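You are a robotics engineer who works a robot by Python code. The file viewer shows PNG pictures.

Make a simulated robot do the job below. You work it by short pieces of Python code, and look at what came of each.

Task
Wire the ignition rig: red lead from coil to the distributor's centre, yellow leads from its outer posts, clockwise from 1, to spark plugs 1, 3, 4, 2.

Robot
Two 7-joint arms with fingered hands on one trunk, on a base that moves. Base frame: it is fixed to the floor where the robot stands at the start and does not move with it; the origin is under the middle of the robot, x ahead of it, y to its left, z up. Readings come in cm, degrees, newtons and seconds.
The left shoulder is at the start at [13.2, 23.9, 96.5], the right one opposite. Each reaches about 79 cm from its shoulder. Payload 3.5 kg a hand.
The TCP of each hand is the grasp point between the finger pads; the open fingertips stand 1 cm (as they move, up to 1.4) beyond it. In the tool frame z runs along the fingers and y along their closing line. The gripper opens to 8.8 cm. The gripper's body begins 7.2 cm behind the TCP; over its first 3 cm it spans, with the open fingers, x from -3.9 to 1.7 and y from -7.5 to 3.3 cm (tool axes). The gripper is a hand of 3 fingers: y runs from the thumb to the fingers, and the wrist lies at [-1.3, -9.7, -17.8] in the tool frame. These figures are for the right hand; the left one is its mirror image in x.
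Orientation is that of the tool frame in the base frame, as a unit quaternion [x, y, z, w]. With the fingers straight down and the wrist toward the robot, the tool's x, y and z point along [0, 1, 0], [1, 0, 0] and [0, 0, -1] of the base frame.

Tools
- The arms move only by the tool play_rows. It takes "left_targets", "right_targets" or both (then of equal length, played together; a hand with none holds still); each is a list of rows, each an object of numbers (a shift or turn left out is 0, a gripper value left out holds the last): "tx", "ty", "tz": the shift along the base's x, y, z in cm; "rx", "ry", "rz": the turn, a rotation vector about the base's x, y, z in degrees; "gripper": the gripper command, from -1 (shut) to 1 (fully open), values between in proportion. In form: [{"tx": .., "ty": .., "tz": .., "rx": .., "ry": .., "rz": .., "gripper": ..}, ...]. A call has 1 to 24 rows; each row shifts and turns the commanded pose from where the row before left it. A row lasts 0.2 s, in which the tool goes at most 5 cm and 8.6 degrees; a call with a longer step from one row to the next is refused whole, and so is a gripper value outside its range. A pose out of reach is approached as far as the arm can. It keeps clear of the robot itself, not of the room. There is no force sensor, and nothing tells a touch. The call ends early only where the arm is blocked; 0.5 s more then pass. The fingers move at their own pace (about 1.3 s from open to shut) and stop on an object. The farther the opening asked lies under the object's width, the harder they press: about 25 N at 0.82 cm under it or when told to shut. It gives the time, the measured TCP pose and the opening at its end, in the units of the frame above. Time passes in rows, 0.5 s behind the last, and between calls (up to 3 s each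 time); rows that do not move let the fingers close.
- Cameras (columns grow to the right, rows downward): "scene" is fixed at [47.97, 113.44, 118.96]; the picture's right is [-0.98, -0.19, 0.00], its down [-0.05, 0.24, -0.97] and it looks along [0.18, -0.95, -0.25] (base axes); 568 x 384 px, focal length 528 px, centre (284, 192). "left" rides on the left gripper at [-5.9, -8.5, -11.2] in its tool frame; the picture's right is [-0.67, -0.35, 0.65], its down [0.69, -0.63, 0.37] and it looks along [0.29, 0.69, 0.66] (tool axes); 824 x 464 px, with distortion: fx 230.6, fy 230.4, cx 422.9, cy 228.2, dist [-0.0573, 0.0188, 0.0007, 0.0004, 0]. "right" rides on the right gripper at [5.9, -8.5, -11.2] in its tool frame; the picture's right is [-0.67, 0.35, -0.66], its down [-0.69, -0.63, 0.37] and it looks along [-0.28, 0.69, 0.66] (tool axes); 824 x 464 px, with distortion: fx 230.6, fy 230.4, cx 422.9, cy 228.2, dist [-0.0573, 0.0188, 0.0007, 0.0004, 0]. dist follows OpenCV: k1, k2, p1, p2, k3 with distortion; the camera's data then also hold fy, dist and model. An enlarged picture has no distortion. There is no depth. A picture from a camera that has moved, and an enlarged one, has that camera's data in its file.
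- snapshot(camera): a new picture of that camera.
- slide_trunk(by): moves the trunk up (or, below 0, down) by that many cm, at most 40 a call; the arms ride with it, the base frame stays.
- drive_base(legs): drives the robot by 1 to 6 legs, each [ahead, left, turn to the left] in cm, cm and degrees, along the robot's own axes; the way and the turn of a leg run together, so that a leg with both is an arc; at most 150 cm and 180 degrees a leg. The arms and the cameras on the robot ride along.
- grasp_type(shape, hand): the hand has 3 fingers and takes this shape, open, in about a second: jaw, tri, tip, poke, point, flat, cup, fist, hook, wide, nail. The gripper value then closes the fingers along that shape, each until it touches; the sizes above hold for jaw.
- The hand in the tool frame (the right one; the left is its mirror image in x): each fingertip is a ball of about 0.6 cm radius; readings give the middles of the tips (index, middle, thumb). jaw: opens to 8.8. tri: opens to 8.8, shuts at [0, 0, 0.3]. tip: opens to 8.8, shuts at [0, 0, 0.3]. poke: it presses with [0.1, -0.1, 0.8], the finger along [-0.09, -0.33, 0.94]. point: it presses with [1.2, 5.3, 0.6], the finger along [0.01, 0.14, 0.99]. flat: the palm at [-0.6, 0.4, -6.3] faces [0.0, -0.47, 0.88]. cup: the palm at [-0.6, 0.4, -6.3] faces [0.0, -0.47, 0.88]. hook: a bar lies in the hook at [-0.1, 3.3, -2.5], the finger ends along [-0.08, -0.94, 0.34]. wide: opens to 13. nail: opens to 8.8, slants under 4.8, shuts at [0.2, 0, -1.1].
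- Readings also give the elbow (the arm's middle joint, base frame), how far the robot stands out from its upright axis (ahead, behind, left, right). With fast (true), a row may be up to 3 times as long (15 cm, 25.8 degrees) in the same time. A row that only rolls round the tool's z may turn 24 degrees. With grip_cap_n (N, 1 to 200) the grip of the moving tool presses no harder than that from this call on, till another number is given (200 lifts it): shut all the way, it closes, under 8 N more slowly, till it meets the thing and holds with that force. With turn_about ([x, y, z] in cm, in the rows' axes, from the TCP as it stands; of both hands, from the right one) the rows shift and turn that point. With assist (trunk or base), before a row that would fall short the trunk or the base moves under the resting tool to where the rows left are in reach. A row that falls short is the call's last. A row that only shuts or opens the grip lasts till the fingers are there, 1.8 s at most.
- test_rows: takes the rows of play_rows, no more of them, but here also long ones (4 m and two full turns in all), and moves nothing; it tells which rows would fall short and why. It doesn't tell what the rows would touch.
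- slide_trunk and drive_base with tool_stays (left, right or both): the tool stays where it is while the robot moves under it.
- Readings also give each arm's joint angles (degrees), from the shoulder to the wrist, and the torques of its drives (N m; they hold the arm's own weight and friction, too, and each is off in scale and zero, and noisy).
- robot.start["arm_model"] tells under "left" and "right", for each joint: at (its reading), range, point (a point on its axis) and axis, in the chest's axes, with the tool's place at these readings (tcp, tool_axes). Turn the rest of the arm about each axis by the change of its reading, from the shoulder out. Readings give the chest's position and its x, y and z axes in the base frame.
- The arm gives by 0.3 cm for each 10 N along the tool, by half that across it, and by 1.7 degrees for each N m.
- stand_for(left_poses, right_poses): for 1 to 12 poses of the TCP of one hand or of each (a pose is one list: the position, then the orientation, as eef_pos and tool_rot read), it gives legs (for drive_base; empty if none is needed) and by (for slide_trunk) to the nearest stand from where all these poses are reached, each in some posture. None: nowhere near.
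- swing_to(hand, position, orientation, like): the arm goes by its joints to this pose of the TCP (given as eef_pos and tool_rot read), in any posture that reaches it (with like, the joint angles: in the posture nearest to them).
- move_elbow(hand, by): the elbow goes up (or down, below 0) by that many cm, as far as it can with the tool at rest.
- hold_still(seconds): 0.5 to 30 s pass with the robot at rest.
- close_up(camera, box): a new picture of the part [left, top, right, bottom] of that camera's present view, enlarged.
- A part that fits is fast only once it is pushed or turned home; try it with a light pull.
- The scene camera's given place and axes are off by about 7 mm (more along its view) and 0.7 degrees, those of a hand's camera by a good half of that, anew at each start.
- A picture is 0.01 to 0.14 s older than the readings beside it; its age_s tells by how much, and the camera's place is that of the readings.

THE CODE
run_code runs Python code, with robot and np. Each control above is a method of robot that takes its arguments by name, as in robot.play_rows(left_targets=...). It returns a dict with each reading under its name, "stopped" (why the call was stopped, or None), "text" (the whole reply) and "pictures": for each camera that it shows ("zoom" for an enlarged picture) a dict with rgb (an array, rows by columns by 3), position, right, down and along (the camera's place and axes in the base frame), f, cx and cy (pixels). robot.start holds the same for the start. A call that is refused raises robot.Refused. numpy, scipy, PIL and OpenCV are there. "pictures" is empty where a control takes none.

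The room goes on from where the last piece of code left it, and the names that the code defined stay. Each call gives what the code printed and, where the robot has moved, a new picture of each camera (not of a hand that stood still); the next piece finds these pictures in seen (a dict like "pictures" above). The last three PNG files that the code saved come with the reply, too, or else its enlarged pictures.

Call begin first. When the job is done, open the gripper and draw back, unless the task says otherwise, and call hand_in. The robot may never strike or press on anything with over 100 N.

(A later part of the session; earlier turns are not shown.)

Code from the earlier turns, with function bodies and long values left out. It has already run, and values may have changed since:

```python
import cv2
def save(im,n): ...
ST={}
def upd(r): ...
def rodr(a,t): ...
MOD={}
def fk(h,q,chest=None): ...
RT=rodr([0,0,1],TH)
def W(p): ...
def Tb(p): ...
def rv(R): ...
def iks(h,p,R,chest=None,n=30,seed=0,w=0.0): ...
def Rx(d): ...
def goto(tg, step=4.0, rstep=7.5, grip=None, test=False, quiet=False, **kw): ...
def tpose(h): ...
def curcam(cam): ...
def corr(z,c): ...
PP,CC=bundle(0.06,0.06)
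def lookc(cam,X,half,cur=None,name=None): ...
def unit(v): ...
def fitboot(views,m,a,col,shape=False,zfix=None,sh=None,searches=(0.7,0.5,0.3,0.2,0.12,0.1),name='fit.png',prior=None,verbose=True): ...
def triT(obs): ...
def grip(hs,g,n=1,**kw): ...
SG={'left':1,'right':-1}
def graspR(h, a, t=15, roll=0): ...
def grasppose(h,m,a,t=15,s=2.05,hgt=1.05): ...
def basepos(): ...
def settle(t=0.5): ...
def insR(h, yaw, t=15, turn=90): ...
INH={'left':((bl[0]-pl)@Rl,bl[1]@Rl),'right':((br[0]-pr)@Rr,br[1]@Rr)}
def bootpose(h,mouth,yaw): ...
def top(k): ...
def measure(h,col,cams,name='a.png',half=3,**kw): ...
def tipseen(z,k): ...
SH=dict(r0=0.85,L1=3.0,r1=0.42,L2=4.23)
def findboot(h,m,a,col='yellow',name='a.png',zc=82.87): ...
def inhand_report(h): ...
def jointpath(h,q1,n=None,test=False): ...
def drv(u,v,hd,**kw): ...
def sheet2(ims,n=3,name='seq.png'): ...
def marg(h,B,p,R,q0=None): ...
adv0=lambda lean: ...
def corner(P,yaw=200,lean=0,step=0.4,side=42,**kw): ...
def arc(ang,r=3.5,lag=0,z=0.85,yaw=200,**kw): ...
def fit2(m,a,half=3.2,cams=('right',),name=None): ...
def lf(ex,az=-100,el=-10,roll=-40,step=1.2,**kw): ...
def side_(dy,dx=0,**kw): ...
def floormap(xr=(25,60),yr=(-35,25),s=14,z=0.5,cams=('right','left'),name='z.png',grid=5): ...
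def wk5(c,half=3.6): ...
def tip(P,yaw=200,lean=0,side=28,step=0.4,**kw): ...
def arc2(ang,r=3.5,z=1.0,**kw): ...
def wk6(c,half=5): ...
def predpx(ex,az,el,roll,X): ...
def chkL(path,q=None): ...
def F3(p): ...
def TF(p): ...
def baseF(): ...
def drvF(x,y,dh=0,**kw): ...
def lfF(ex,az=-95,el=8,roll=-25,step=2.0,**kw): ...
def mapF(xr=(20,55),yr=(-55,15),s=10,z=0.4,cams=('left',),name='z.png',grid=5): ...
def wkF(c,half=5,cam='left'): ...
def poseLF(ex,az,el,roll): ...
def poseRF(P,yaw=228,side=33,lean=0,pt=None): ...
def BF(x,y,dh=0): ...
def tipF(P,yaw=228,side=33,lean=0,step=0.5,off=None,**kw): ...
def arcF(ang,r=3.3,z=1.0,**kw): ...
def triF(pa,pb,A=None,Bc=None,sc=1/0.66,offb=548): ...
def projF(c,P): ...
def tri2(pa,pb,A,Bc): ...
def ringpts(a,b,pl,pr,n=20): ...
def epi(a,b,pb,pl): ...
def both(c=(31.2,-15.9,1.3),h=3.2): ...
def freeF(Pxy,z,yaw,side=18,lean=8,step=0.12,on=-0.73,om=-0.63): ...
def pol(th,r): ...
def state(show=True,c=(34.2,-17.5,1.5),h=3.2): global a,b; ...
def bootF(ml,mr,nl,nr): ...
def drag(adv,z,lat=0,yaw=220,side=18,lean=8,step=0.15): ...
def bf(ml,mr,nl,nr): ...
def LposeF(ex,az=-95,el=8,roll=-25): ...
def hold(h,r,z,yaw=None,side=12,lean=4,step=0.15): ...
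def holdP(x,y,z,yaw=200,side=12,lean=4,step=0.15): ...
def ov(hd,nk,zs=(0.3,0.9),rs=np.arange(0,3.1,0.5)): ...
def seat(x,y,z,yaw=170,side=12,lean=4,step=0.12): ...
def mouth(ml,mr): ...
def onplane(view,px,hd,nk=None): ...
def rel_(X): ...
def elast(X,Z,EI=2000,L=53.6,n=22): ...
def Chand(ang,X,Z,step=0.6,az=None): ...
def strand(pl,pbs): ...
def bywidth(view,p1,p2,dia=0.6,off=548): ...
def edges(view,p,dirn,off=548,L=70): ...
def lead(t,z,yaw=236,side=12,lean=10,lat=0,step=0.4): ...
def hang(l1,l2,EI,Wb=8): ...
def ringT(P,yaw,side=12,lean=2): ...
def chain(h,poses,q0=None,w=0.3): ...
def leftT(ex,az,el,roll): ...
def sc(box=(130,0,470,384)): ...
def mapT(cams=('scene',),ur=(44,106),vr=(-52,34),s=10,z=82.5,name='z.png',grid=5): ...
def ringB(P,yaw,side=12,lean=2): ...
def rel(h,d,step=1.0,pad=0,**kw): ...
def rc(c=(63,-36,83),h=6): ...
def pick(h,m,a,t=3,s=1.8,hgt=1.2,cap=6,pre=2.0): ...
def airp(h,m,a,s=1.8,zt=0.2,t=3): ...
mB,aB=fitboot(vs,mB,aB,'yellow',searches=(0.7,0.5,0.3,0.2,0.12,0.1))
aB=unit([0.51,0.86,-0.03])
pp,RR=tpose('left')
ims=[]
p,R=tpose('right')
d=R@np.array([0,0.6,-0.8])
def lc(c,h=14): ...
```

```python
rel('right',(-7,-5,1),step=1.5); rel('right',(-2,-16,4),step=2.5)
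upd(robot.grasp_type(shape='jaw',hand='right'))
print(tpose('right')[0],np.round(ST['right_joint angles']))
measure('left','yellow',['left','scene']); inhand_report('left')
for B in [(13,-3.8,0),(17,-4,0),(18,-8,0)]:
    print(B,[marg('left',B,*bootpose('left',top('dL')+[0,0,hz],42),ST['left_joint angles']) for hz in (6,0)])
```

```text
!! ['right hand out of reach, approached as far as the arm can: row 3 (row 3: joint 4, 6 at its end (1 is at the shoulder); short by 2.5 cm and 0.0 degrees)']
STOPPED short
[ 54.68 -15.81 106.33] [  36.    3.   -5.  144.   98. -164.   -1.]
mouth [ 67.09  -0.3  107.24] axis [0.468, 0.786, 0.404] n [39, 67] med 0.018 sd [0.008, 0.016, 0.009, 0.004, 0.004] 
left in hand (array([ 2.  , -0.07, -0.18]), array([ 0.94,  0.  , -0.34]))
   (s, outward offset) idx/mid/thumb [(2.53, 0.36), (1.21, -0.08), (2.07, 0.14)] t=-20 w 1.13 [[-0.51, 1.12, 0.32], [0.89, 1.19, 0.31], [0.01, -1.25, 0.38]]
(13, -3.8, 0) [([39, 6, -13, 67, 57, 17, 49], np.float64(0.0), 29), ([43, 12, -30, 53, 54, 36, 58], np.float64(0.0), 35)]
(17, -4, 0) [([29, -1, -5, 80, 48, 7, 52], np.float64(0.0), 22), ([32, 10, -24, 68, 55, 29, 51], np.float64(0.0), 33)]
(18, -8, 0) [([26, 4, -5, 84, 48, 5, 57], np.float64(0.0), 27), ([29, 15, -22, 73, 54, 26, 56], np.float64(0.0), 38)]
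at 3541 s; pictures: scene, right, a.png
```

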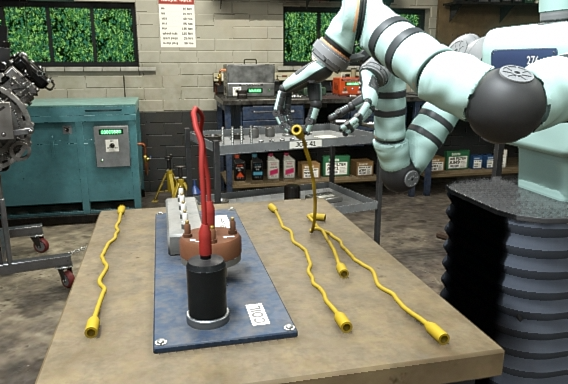

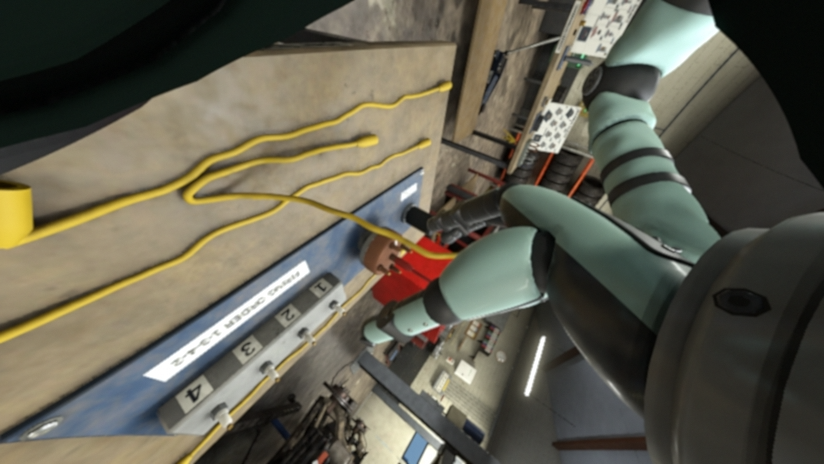

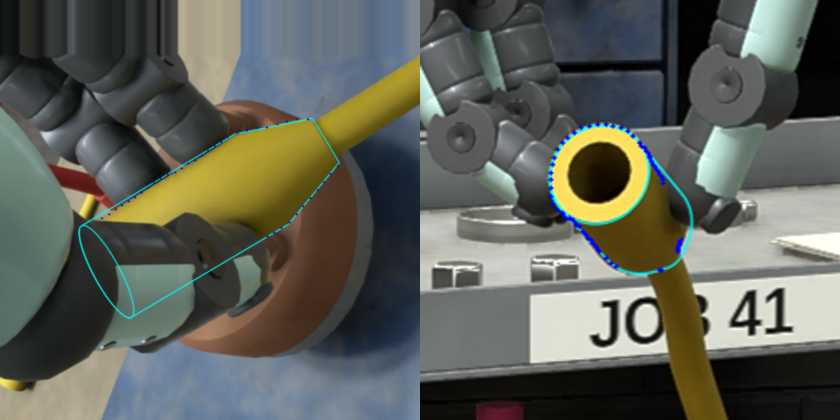

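```python
R=graspR('left',[0.1,1,0],-5)
goto({'left':(np.array([68.5,5,96.]),R)},step=2,rstep=4,quiet=True)
goto({'left':(np.array([69.3,9.5,86.]),R)},step=1.5,rstep=4,quiet=True)
goto({'left':(np.array([69.3,10,83.5]),R)},step=0.7,rstep=4); print(ST['left_gripper_width'])
grip('left',-0.2,3); rel('left',(0,0,8),step=1.5)
```

```text
left at [69.35  9.85 84.17] err [ 0.05 -0.15  0.67] rot err 0.63 q [ 47.  38. -45.  92.  52. -76.  71.] elb [ 39.  34. 101.] w 0.64
0.64
at 3549 s; pictures: scene, left
```

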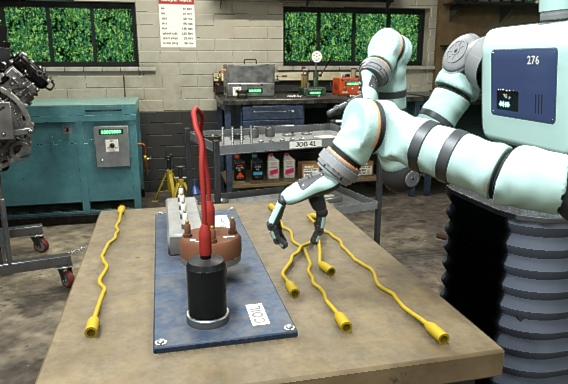

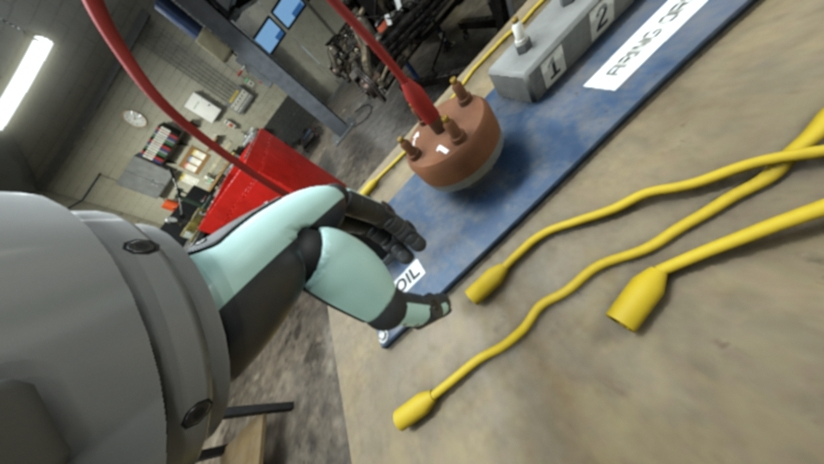

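```python
rel('left',(-2,4,5),step=2)
def viewR(P,yaw,t=15): return np.array(P,float),insR('right',yaw,t)
for P,yaw in [((80,-18,102),10),((72,-30,104),20)]:
    p,R=viewR(P,yaw)
    print(P,[ (round(mg),q.round().astype(int).tolist(),Tb(pp_[3]).round().tolist()) for mg,q,pp_ in iks('right',W(p),RT@R,n=16,w=0.3)[:4]])
q0=np.array(ST['right_joint angles']); q1=np.array([30,35,10,105,100,-65,55])
for t_ in np.linspace(0,1,6):
    p,R,pp_,_=fk('right',q0+(q1-q0)*t_); print(Tb(p).round(),Tb(pp_[3]).round())
```

```text
(80, -18, 102) [(53, [81, 57, -94, 73, 56, 19, 109], [44.0, -45.0, 117.0]), (49, [45, 26, -6, 72, 90, -50, 48], [40.0, -37.0, 99.0]), (47, [85, 56, -100, 73, -105, -23, -64], [44.0, -44.0, 119.0]), (47, [85, 56, -100, 73, -105, -23, -64], [44.0, -44.0, 119.0])]
(72, -30, 104) [(46, [28, 24, 17, 98, 83, -69, 63], [32.0, -39.0, 93.0]), (46, [29, 63, -21, 98, 92, -22, 66], [30.0, -53.0, 106.0]), (46, [36, 71, -35, 98, -87, 10, -123], [31.0, -54.0, 110.0]), (46, [36, 71, -35, 98, -87, 10, -123], [31.0, -54.0, 110.0])]
[ 54. -16. 106.] [ 35. -27.  93.]
[ 55. -15. 103.] [ 35. -30.  93.]
[ 56. -14. 103.] [ 35. -34.  93.]
[ 58. -15. 104.] [ 34. -38.  94.]
[ 62. -19. 108.] [ 33. -41.  95.]
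[ 67. -25. 112.] [ 33. -44.  97.]
at 3550 s; pictures: scene, left
```

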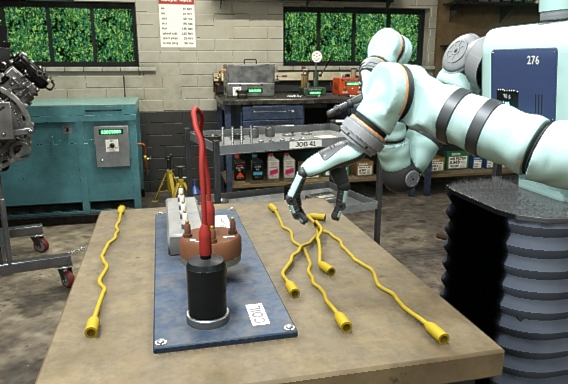

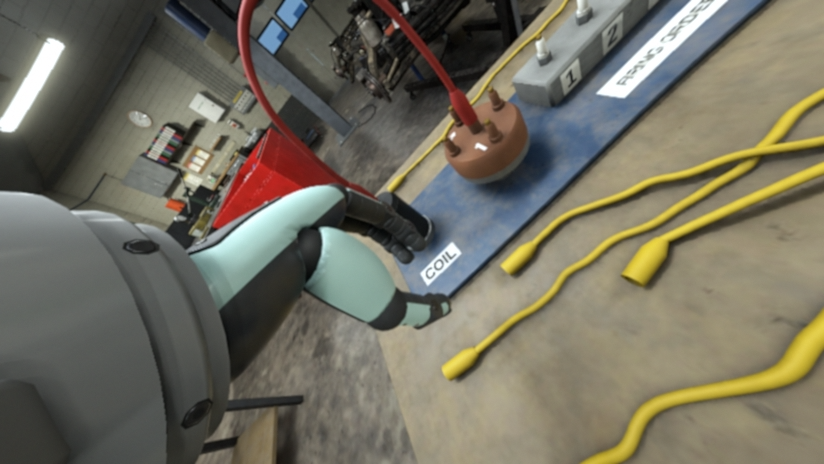

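```python
jointpath('right',[30,35,10,105,100,-65,55])
drv(17,-4,0,tool_stays='left')
goto({'right':viewR((79,-20,103),12)},step=2.5,rstep=5,grip=-0.2)
z=lookc('right',top('dL'),4); save(z['rgb'],'a.png')
```

```text
end [ 67.44 -25.03 112.1 ] dist other [34, 33, 32, 31, 32, 33, 35, 40]
right [36.6, 14.9, 26.9, 105.1, 96.6, -92.6, 58.9] [ 36.07 -34.84  94.4 ]
base [17.2 -4.3  0.4] None
right at [ 79.   -19.97 102.77] err [ 0.    0.03 -0.23] rot err 0.14 q [ 36.  12.  14.  90.  78. -71.  57.] elb [ 40. -33.  94.] w 3.28
at 3558 s; pictures: scene, right, a.png
```

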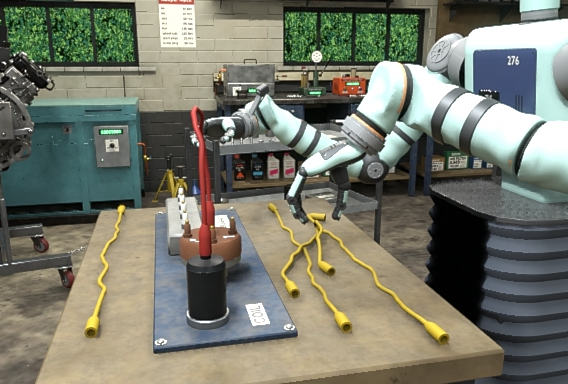

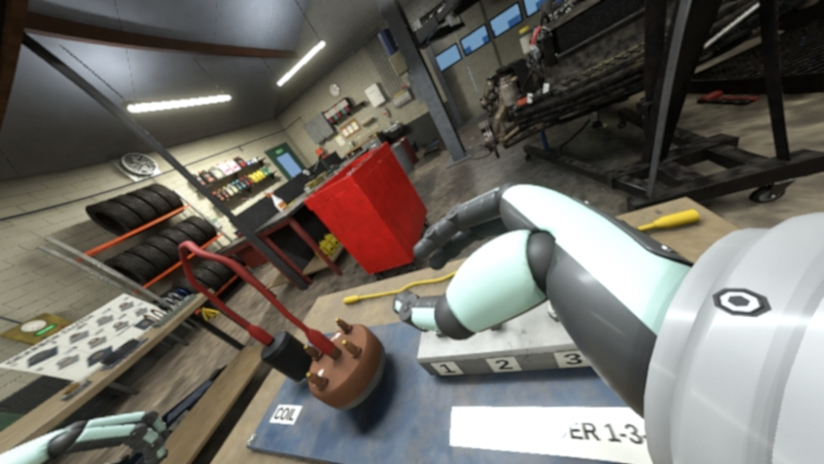

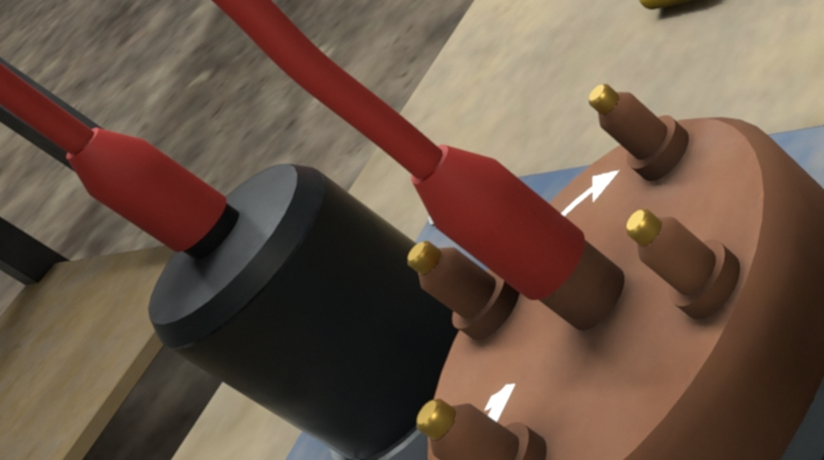

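```python
print([(k_,tipseen(z,k_)) for k_ in ('dL','dR','d1')])
mB,aB=findboot('left',(69.8,10.5,82.9),(0.1,1,0))
p,R=grasppose('left',mB,aB,t=6,s=1.85,hgt=1.22)
goto({'left':(p+[0,0,5],R)},step=2,rstep=5,grip=-0.25); settle()
mB,aB=findboot('left',mB,aB)
def fprior(h):
    p,R=tpose(h); tp=np.array(ST[h+'_fingertips']); sx=SG[h]
    yf=np.interp(sx*tp[2,0],[sx*tp[0,0],sx*tp[1,0]],[tp[0,1],tp[1,1]]); y0=(yf+tp[2,1])/2
    def pr(m,a):
        mt=(m-p)@R; at=a@R; c=mt+at*(tp[2,0]-mt[0])/at[0]
        return np.tile([(c[1]-y0)/0.08,at[1]/0.08],3)
    return pr
def meas(h,cams,name='a.png',**kw): return measure(h,'yellow',cams,name=name,prior=fprior(h),**kw)
p,R=grasppose('left',mB,aB,t=6,s=1.85,hgt=1.22)
INH['left']=(np.array([1.85,0,0.45]),unit([1,0,0.1]))
chain('left',[(p,R),bootpose('left',top('dL')+[-6,4,5],42),bootpose('left',top('dL')+[0,0,2],42),bootpose('left',top('dL')-[0,0,2],42)])
```

```text
[('dL', array([ 0.02, -0.08, -0.11])), ('dR', array([ 0.02, -0.09, -0.1 ])), ('d1', array([ 0.04, -0.08, -0.11]))]
mouth [69.92 10.67 82.87] axis [-0.007, 1.0, -0.008] n [80] med 0.005 sd [0.008, 0.006, 0.015, 0.004, 0.006] 
  on table [69.92 10.67 82.87]
left at [70.03  8.72 88.18] err [ 0.09 -0.09 -0.04] rot err 0.13 q [  53.   37.  -50.  103.   58. -106.   94.] elb [ 46.  32. 103.] w 3.43
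mouth [70.08 10.61 82.86] axis [-0.009, 1.0, 0.002] n [80] med 0.011 sd [0.01, 0.011, 0.015, 0.005, 0.006] 
  on table [70.08 10.61 82.87]
[70.  9. 83.] [47, 34, -50, 97, 48, -98, 88] 0.0 m 47
[ 76.   9. 100.] [19, 1, -3, 108, 15, -40, 95] 0.0 m 24
[82.  5. 97.] [29, -3, -2, 88, 6, -28, 94] 0.0 m 20
[82.  5. 93.] [27, -4, -2, 82, 6, -19, 89] 0.0 m 19
at 3560 s; pictures: scene, right, left, a.png
```

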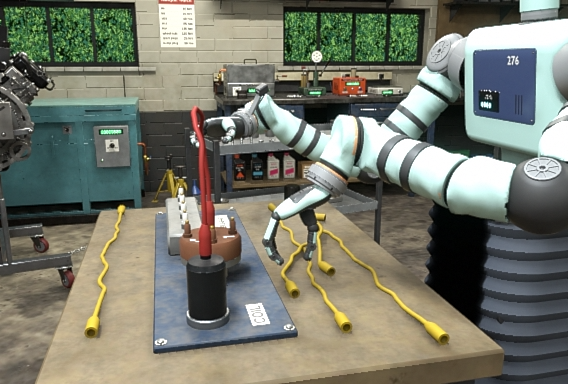

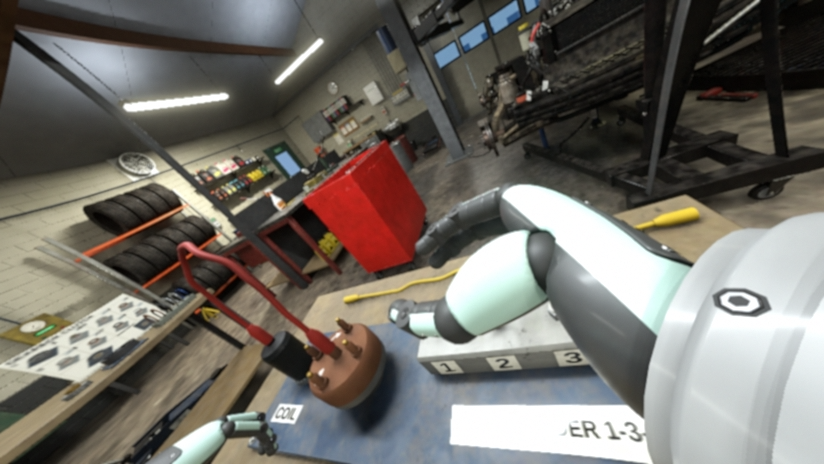

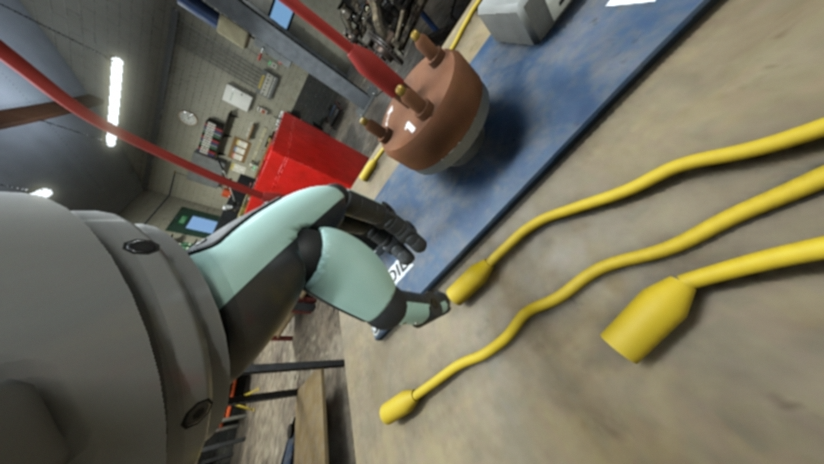

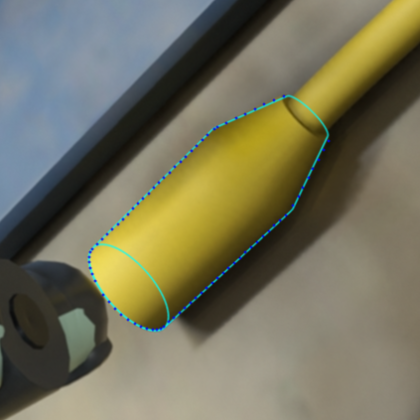

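```python
grip('left',-0.42,2)
pick('left',mB,aB,t=6,s=1.85,hgt=1.25,cap=7)
rel('left',(0,0,3),step=1.5)
goto({'left':bootpose('left',top('dL')+[-6.5,3.5,4],42)},step=2.5,rstep=7.5,quiet=True)
goto({'left':bootpose('left',top('dL')+[-1,1,2.5],42)},step=2,rstep=7.5)
m_,a_,vs=meas('left',['left','right']); inhand_report('left'); print(m_-top('dL'))
```

```text
err [-0.02  0.06  0.16]
w 1.15 [[-0.43, 1.2, 0.31], [0.86, 1.17, 0.23], [0.02, -1.34, 0.24]] INH (array([1.7 , 0.01, 0.35]), array([0.99, 0.  , 0.11]))
left at [81.    5.52 97.28] err [ 0.12 -0.11  0.04] rot err 0.45 q [ 29.  12. -17.  92.  -8. -33. 128.] elb [36. 24. 92.] w 0.91
mouth [82.28  4.05 94.88] axis [0.13, -0.163, -0.978] n [6] med 0.011 sd [0.25, 0.212, 0.122, 0.228, 0.198] 
left in hand (array([ 2.19, -0.03,  2.19]), array([ 0.95, -0.01,  0.3 ]))
   (s, outward offset) idx/mid/thumb [(3.13, 1.07), (1.8, 1.35), (2.76, 1.26)] t=18 w 0.91 [[-0.44, 0.72, 0.16], [0.92, 0.98, 0.29], [-0.04, -0.81, 0.08]]
[ 0.29 -0.46  1.86]
at 3573 s; pictures: scene, left, a.png
```

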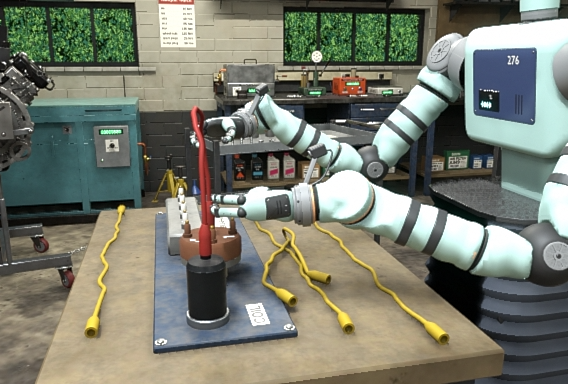

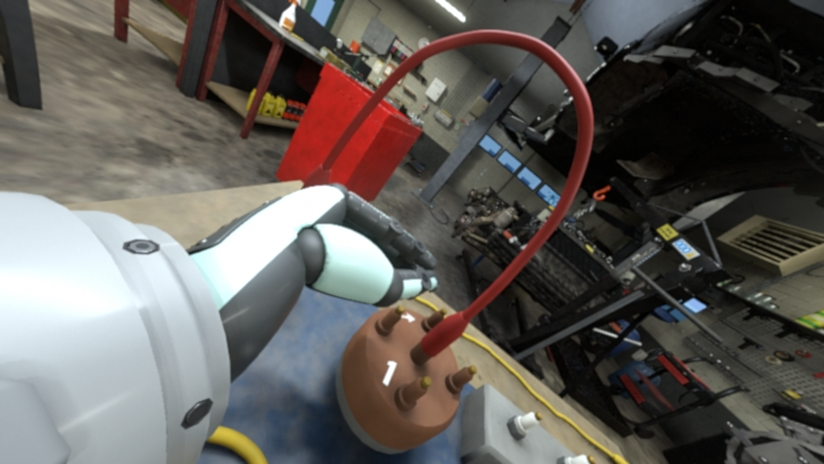

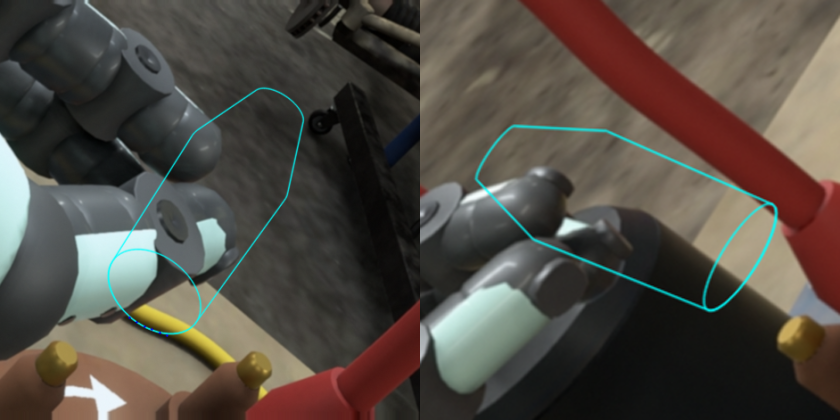

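```python
grip('left',-0.42,1)
goto({'left':bootpose('left',top('dL')+[-9,5,5],42)},step=2.5,rstep=7.5,quiet=True)
goto({'left':(np.array([66,11,94.]),graspR('left',[0,1,0],3))},step=2.5,rstep=7.5)
mapT(('scene','left'),ur=(44,80),vr=(-52,34))
```

```text
left at [65.93 10.97 94.04] err [-0.07 -0.03  0.04] rot err 0.39 q [  49.   44.  -42.  119.   70. -117.   99.] elb [ 44.  36. 104.] w 2.39
at 3578 s; pictures: scene, left, z.png
```

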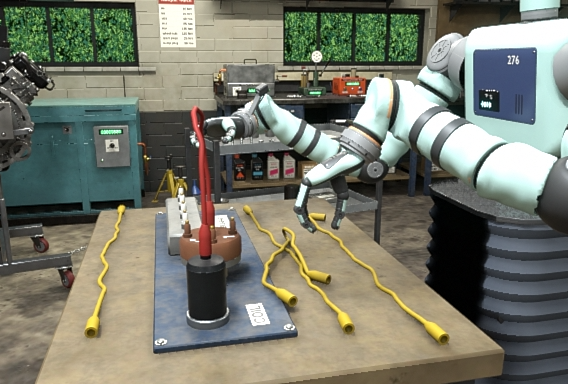

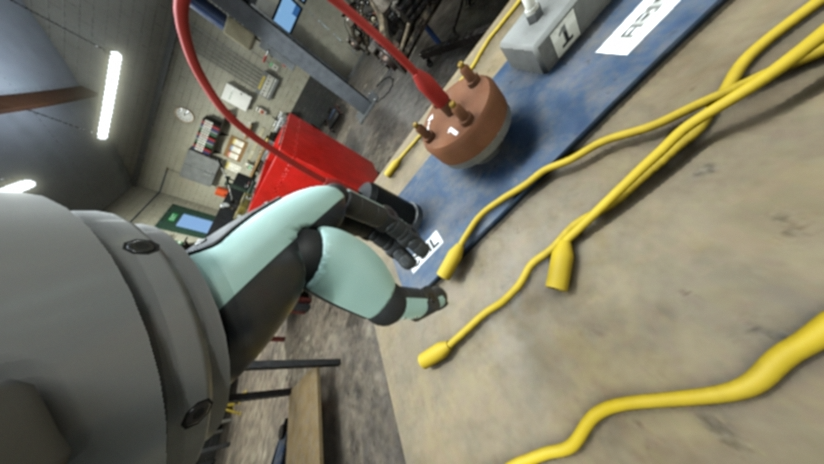

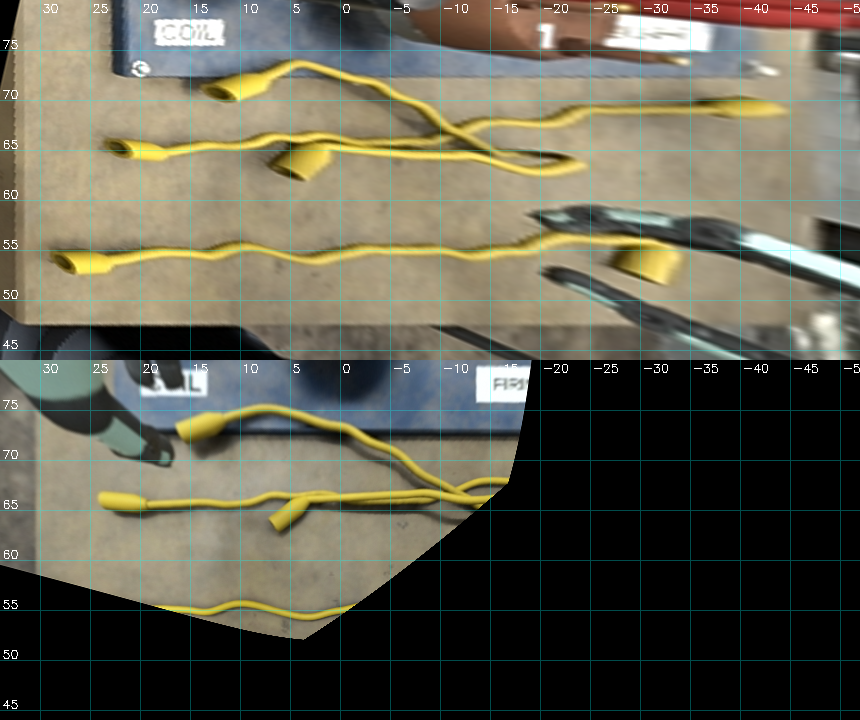

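```python
Sv=corr(curcam('scene'),CC['scene']); Lv=corr(curcam('left'),CC['left'])
X,e=triT([(Sv,np.array([292,300.])),(Lv,np.array([444,276.]))]); print(X,e)
vs=[lookc('left',X+[0,-2,0],4),lookc('scene',X,4)]
mB,aB=fitboot(vs,X,unit([-0.3,1,-0.05]),'yellow',searches=(1.0,0.7,0.5,0.3,0.2,0.12,0.1))
```

```text
[71.44 14.91 83.97] [0.02 0.02]
mouth [71.47 15.08 83.9 ] axis [-0.333, 0.943, -0.018] n [80, 74] med 0.027 sd [0.006, 0.007, 0.006, 0.003, 0.003]
at 3578 s; pictures: fit.png
```

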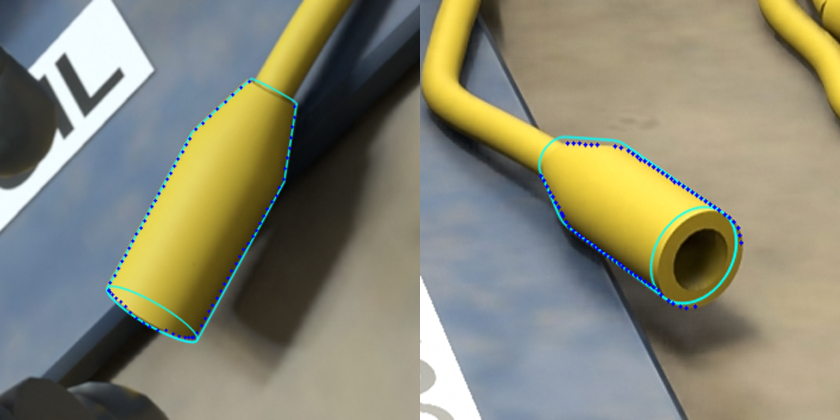

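```python
def pick(h,m,a,t=3,s=1.8,zt=0.15,cap=6,pre=2.0):
    # zt: boot axis this far beyond the TCP along the fingers
    R=graspR(h,a,t); p=np.array(m,float)-s*unit(a)-zt*R[:,2]
    goto({h:(p+[0,0,pre],R)},step=1.5,rstep=5,quiet=True); goto({h:(p,R)},step=0.6,quiet=True); settle()
    e=p-tpose(h)[0]
    if np.abs(e).max()>0.08:
        goto({h:(p+0.5*e,R)},step=0.3,quiet=True)
    print('err',np.round(tpose(h)[0]-p,2))
    grip(h,-0.5,1,grip_cap_n=cap); grip(h,-1,3)
    pp,RR=tpose(h); INH[h]=((np.array(m)-pp)@RR,unit(a)@RR)
    print('w',ST[h+'_gripper_width'],ST[h+'_fingertips'],'INH',INH[h])
def rep(h,cams):
    try:
        meas(h,cams,verbose=False); inhand_report(h); ims.append(cv2.cvtColor(cv2.imread('a.png'),cv2.COLOR_BGR2RGB)[:,:420])
    except Exception as ex: print('fit failed',ex,ST[h+'_gripper_width'])
ims=[]
p,R=airp('left',mB,aB); goto({'left':(p+[0,0,5],R)},step=2,rstep=6,quiet=True)
pick('left',mB,aB,t=3,s=1.8,zt=0.13,cap=6); rep('left',['left'])
p0,R0=tpose('left')
goto({'left':(p0+[-3,-3,4],R0)},step=1.5,quiet=True); rep('left',['left'])
R1=insR('left',42,3); w_=rv(R1@R0.T)
for f,P in [(0.33,(68,8,90)),(0.66,(69,7,93)),(1.0,(71,6,96))]:
    goto({'left':(np.array(P,float),rodr(unit(w_),np.linalg.norm(w_)*f)@R0)},step=2,rstep=7,quiet=True); rep('left',['left'])
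sheet2(ims,3)
```

```text
err [-0.07  0.02  0.01]
w 1.32 [[-0.51, 1.08, 0.45], [0.95, 1.06, 0.28], [0.08, -1.4, 0.11]] INH (array([1.75, 0.07, 0.26]), array([1.  , 0.01, 0.06]))
left in hand (array([ 1.73, -0.22,  0.65]), array([ 1.  , -0.04,  0.06]))
   (s, outward offset) idx/mid/thumb [(2.29, 0.06), (0.85, 0.32), (1.63, 0.44)] t=4 w 1.32 [[-0.51, 1.08, 0.45], [0.95, 1.06, 0.28], [0.08, -1.4, 0.11]]
left in hand (array([ 1.85, -0.22,  0.54]), array([ 1.  , -0.04, -0.01]))
   (s, outward offset) idx/mid/thumb [(2.4, 0.1), (0.94, 0.26), (1.72, 0.44)] t=-0 w 1.31 [[-0.51, 1.08, 0.45], [0.95, 1.06, 0.28], [0.08, -1.4, 0.11]]
left in hand (array([ 1.93, -0.19,  0.3 ]), array([ 1.  ,  0.03, -0.05]))
   (s, outward offset) idx/mid/thumb [(2.35, 0.05), (0.94, 0.06), (1.84, 0.2)] t=-3 w 1.3 [[-0.46, 1.08, 0.36], [0.95, 1.06, 0.28], [0.13, -1.43, 0.18]]
left in hand (array([ 1.93, -0.13,  0.3 ]), array([ 1.  ,  0.  , -0.05]))
   (s, outward offset) idx/mid/thumb [(2.5, 0.04), (0.97, 0.05), (1.96, 0.13)] t=-3 w 0.94 [[-0.57, 0.76, 0.37], [0.96, 0.78, 0.29], [-0.03, -1.03, 0.26]]
left in hand (array([ 1.  , -0.08,  0.41]), array([ 0.99,  0.  , -0.13]))
   (s, outward offset) idx/mid/thumb [(1.46, 0.17), (0.16, 0.1), (0.94, 0.4)] t=-8 w 0.01 [[-0.47, 0.33, 0.43], [0.83, 0.15, 0.33], [0.01, -0.43, 0.14]]
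at 3590 s; pictures: scene, left, a.png, seq.png
```

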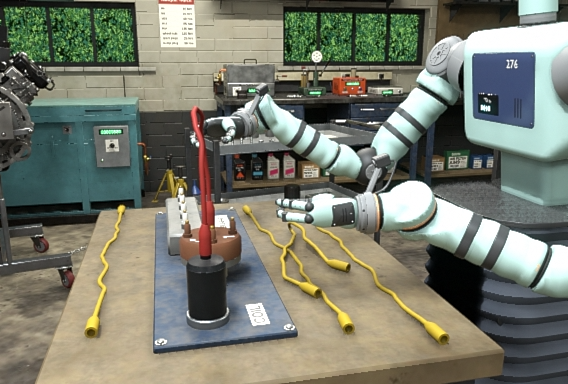

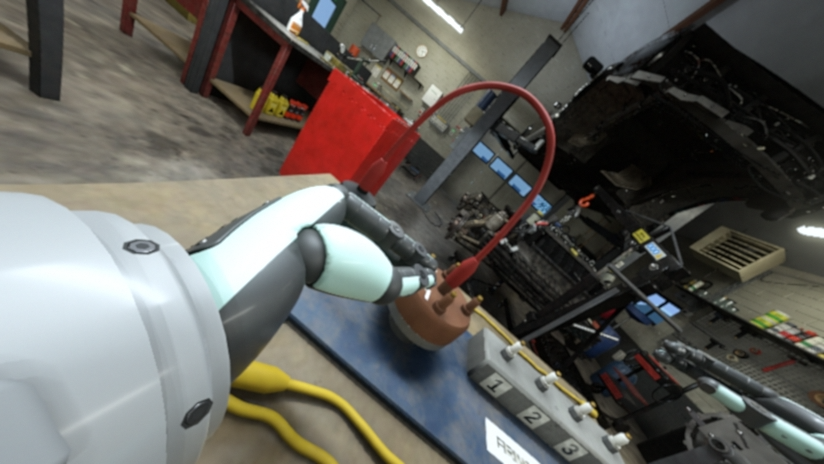

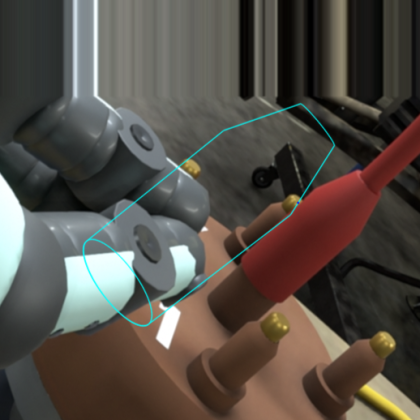

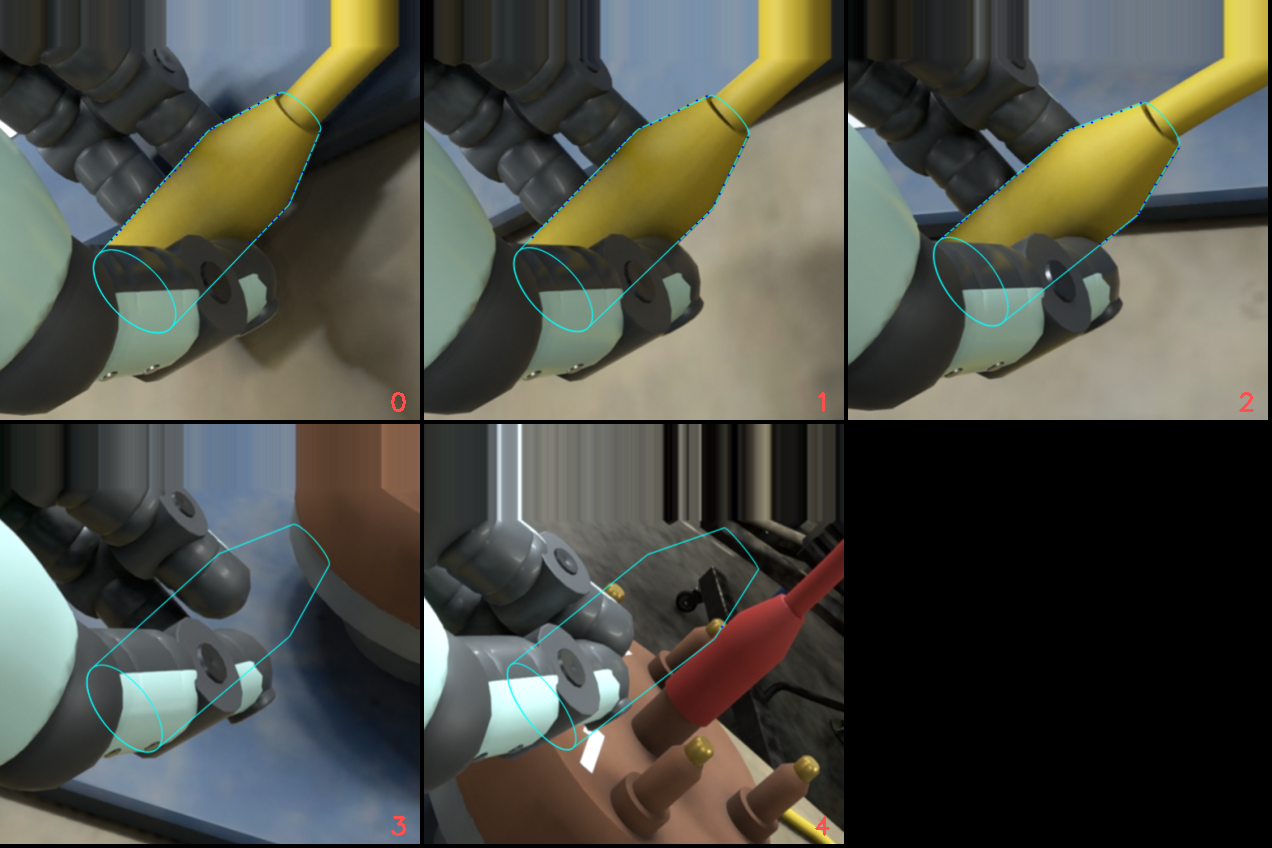

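```python
grip('left',-0.3,1)
goto({'left':(np.array([65,9,93.]),graspR('left',[0,1,0],3))},step=2.5,rstep=7.5)
mapT(('scene','left'),ur=(44,80),vr=(-52,34))
```

```text
left at [64.9   8.9  92.95] err [-0.1  -0.1  -0.05] rot err 0.11 q [  59.   48.  -55.  120.   72. -112.  109.] elb [ 46.  36. 107.] w 2.97
at 3594 s; pictures: scene, left, z.png
```

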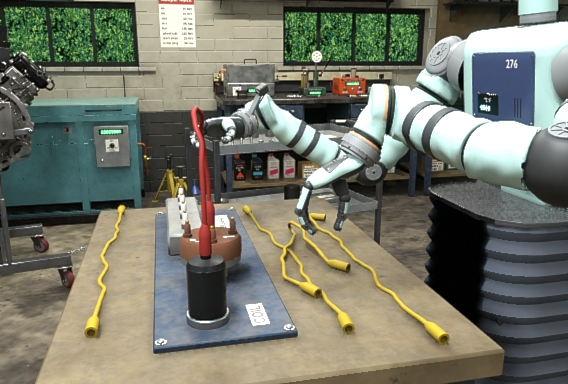

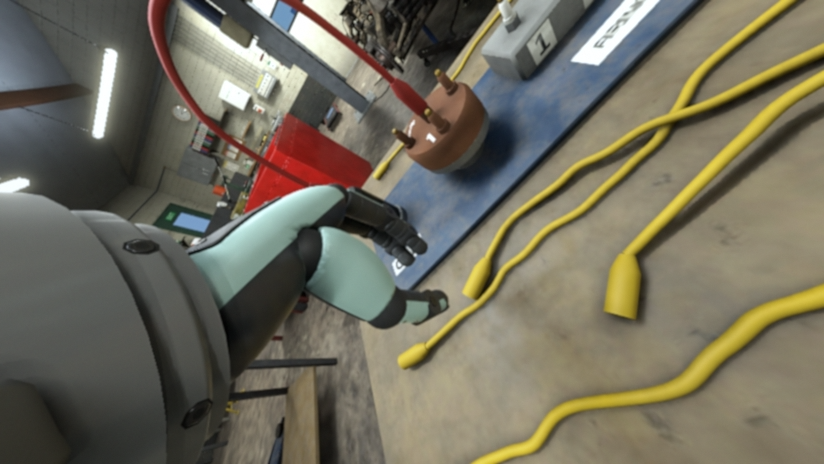

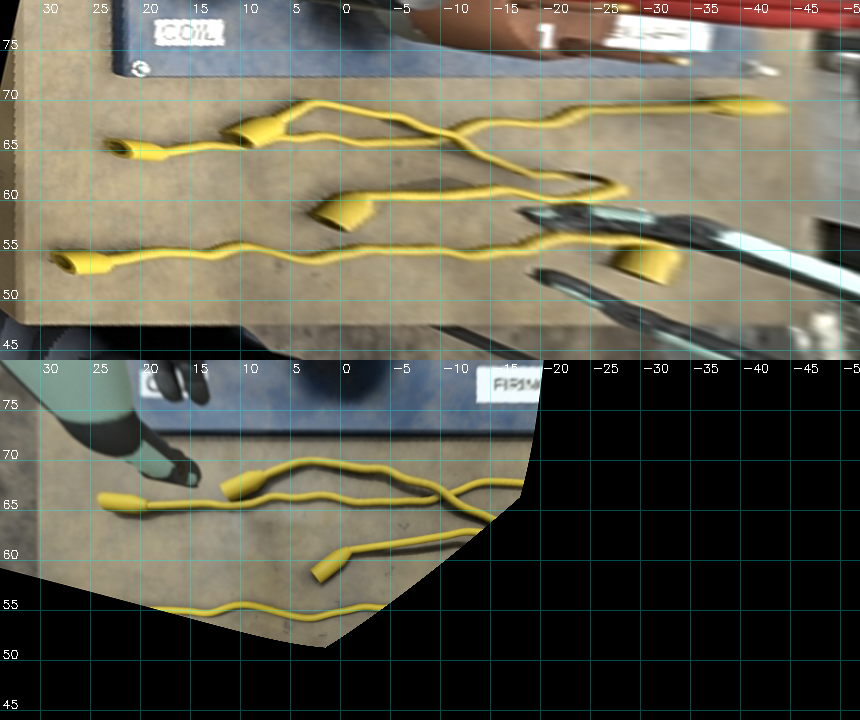

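```python
import inspect
for c,n in zip(('scene','left','right'),('a.png','b.png','c.png')):
    z=robot.snapshot(camera=c)['pictures'][c]; save(z['rgb'],n)
```

```text
at 3594 s; pictures: a.png, b.png, c.png
```

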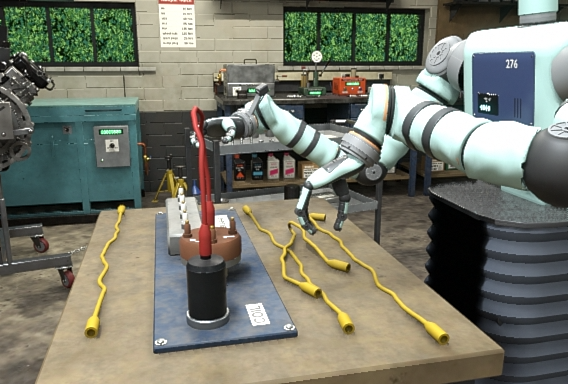

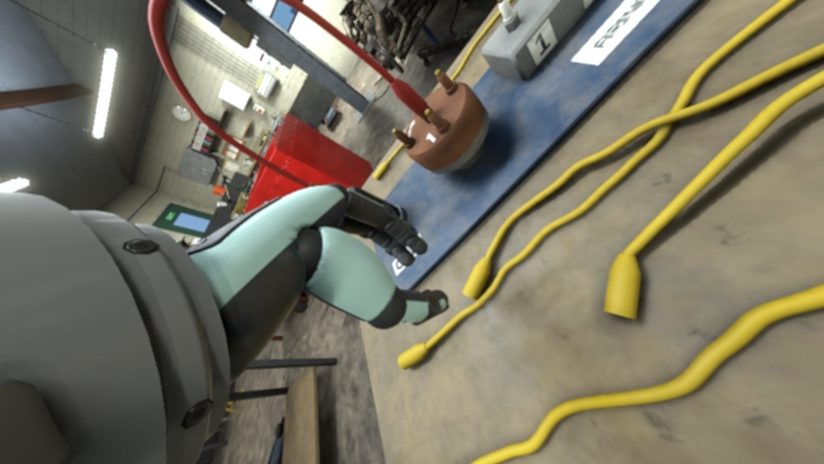

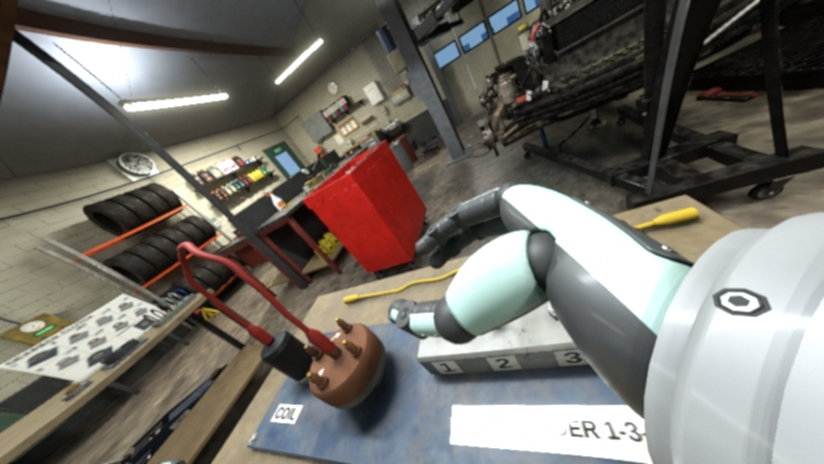

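```python
mapT(('scene',),ur=(44,106),vr=(-52,34),s=10,z=82.5,name='a.png')
mapT(('left',),ur=(44,106),vr=(-52,34),s=10,z=82.5,name='b.png')
print(SG, PP, SH)
print(ST['left_joint angles'],ST['right_joint angles'],ST['left_fingertips'],ST['left_gripper_width'])
print(MOD['left']['rng'])
```

```text
{'left': 1, 'right': -1} {'d1': array([78.29,  0.81, 92.76]), 'dL': array([81.99,  4.51, 92.77]), 'dF': array([85.7 ,  0.79, 92.74]), 'dR': array([81.99, -2.9 , 92.74]), 'dC': array([82.  ,  0.8 , 93.76]), 'coil': array([84.02, 16.27, 94.73]), 'p1': array([ 85.48, -13.2 ,  90.55]), 'p2': array([ 85.47, -20.  ,  90.54]), 'p3': array([ 85.46, -26.8 ,  90.54]), 'p4': array([ 85.44, -33.6 ,  90.56])} {'r0': 0.85, 'L1': 3.0, 'r1': 0.42, 'L2': 4.23}
[59.1, 48.2, -54.9, 119.9, 71.6, -112.1, 108.7] [36.9, 12.5, 14.0, 91.2, 77.7, -72.0, 59.3] [[-0.45, 2.13, 0.38], [0.88, 2.28, 0.34], [0.06, -2.19, 0.21]] 2.97
[[ -66.  170.]
 [ -23.  147.]
 [-147.  147.]
 [   2.  144.]
 [-164.  164.]
 [-164.  164.]
 [-172.  172.]]
at 3594 s; pictures: a.png, b.png
```

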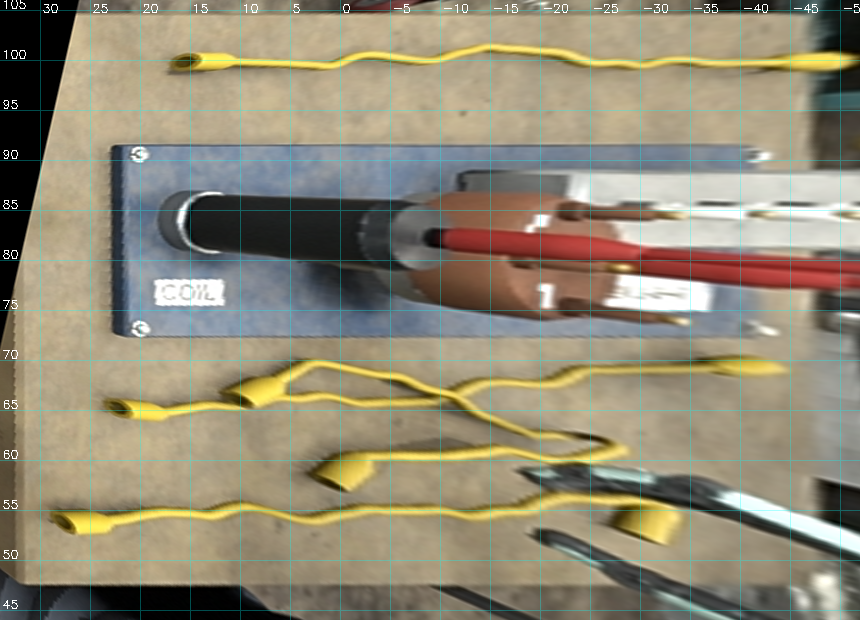

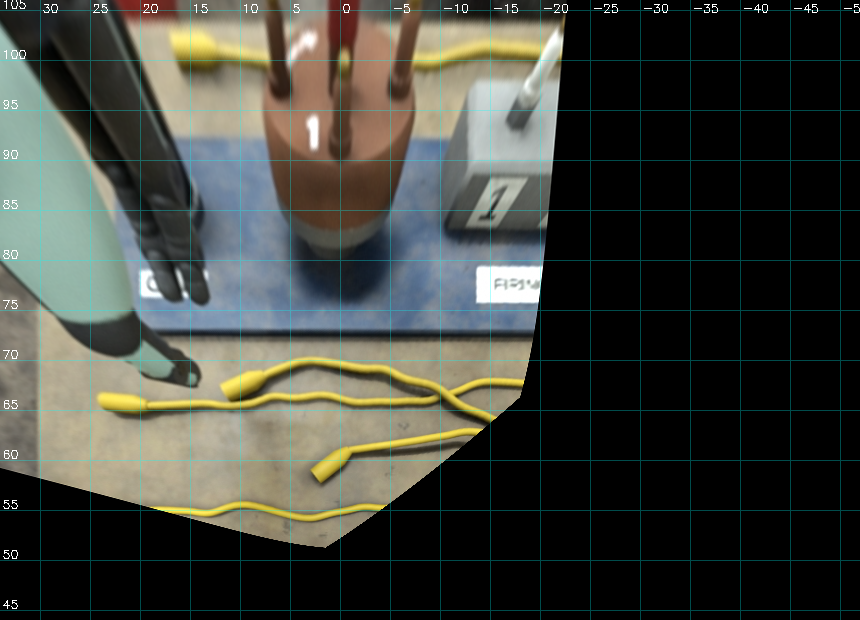

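```python
print(basepos(), ST['chest_position'] if 'chest_position' in ST else [k for k in ST])
chain('left',[(np.array([55,27,92.]),graspR('left',[0,1,0],3)),(np.array([55,27,83.]),graspR('left',[0,1,0],3))])
def hd(d): return np.array([np.cos(np.radians(d)),np.sin(np.radians(d)),0])
chain('right',[viewR((72,-28,103),12),(np.array([62,-30,98.]),Rx(45)@graspR('right',[0,-1,0],3)),(np.array([55,-30,93.]),graspR('right',[0,-1,0],3)),(np.array([54,-30,90.]),graspR('right',hd(-125),3)),(np.array([54,-30,88.]),graspR('right',hd(-150),3)),(np.array([54,-30,83.]),graspR('right',hd(-170),3))])
```

```text
(np.float64(17.14989999715978), np.float64(-4.294709546339434), 0.3999999999999986) ['stopped', 'time_s', 'left_eef_pos', 'left_tool_rot', 'left_gripper_width', 'left_shape', 'left_fingertips', 'left_joint angles', 'left_joint torques', 'left_elbow', 'right_eef_pos', 'right_tool_rot', 'right_gripper_width', 'right_shape', 'right_fingertips', 'right_joint angles', 'right_joint torques', 'right_elbow', 'trunk travel left (down, up)', 'robot x, y, heading', 'stands out', 'chest position', 'chest axes', 'arm_model', "left joints allow a turn about the tool's z of", "right joints allow a turn about the tool's z of", 'the left hand was carried 3.4 cm aside', 'the right hand was carried 1.6 cm aside', 'right hand out of reach, approached as far as the arm can', 'left hand out of reach, approached as far as the arm can', 'cut short', 'stopped in row 12 (right hand)', 'stopped in row 7 (right hand)']
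[55. 27. 92.] [16, 84, -24, 139, 63, -80, 87] 0.0 m 5
[55. 27. 83.] [6, 66, -25, 130, 46, -78, 76] 0.0 m 14
[ 72. -28. 103.] [23, 31, 12, 103, 94, -66, 61] 0.0 m 41
[ 62. -30.  98.] [11, 64, -1, 119, 95, -62, 60] 0.0 m 25
[ 55. -30.  93.] [32, 78, -37, 143, 67, -96, 100] 0.4 m 1
[ 54. -30.  90.] [64, 72, -78, 141, 81, -124, 163] 0.0 m 3
[ 54. -30.  88.] [99, 59, -118, 132, 93, -106, 171] 7.5 m 1
[ 54. -30.  83.] [108, 42, -136, 120, 100, -82, 171] 10.5 m 1
at 3594 s; pictures: none, as the robot has not moved
```

```python
drv(8,-4,0)
print(tpose('left')[0],tpose('right')[0],ST['chest position'])
chain('left',[(np.array([55,27,92.]),graspR('left',[0,1,0],3)),(np.array([55,27,83.]),graspR('left',[0,1,0],3))])
chain('right',[viewR((65,-28,103),12),(np.array([58,-30,98.]),Rx(45)@graspR('right',[0,-1,0],3)),(np.array([55,-30,93.]),graspR('right',[0,-1,0],3)),(np.array([54,-30,90.]),graspR('right',hd(-125),3)),(np.array([54,-30,88.]),graspR('right',hd(-150),3)),(np.array([54,-30,83.]),graspR('right',hd(-170),3))])
```

```text
base [ 7.9 -3.7 -0.3] None
[55.87  9.15 92.89] [ 69.87 -19.99 102.8 ] [9.02, -0.12, 117.49]
[55. 27. 92.] [41, 79, -45, 122, 67, -76, 81] 0.0 m 22
[55. 27. 83.] [29, 67, -41, 114, 51, -72, 76] 0.0 m 30
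[ 65. -28. 103.] [27, 28, 13, 97, 94, -69, 59] 0.0 m 47
[ 58. -30.  98.] [22, 56, -4, 108, 97, -70, 57] 0.0 m 36
[ 55. -30.  93.] [49, 73, -50, 124, 68, -86, 90] 0.0 m 20
[ 54. -30.  90.] [64, 66, -70, 121, 78, -114, 143] 0.0 m 23
[ 54. -30.  88.] [91, 58, -104, 112, 94, -106, 171] 0.8 m 1
[ 54. -30.  83.] [103, 41, -130, 99, 106, -84, 171] 3.9 m 1
at 3596 s; pictures: scene, right, left
```

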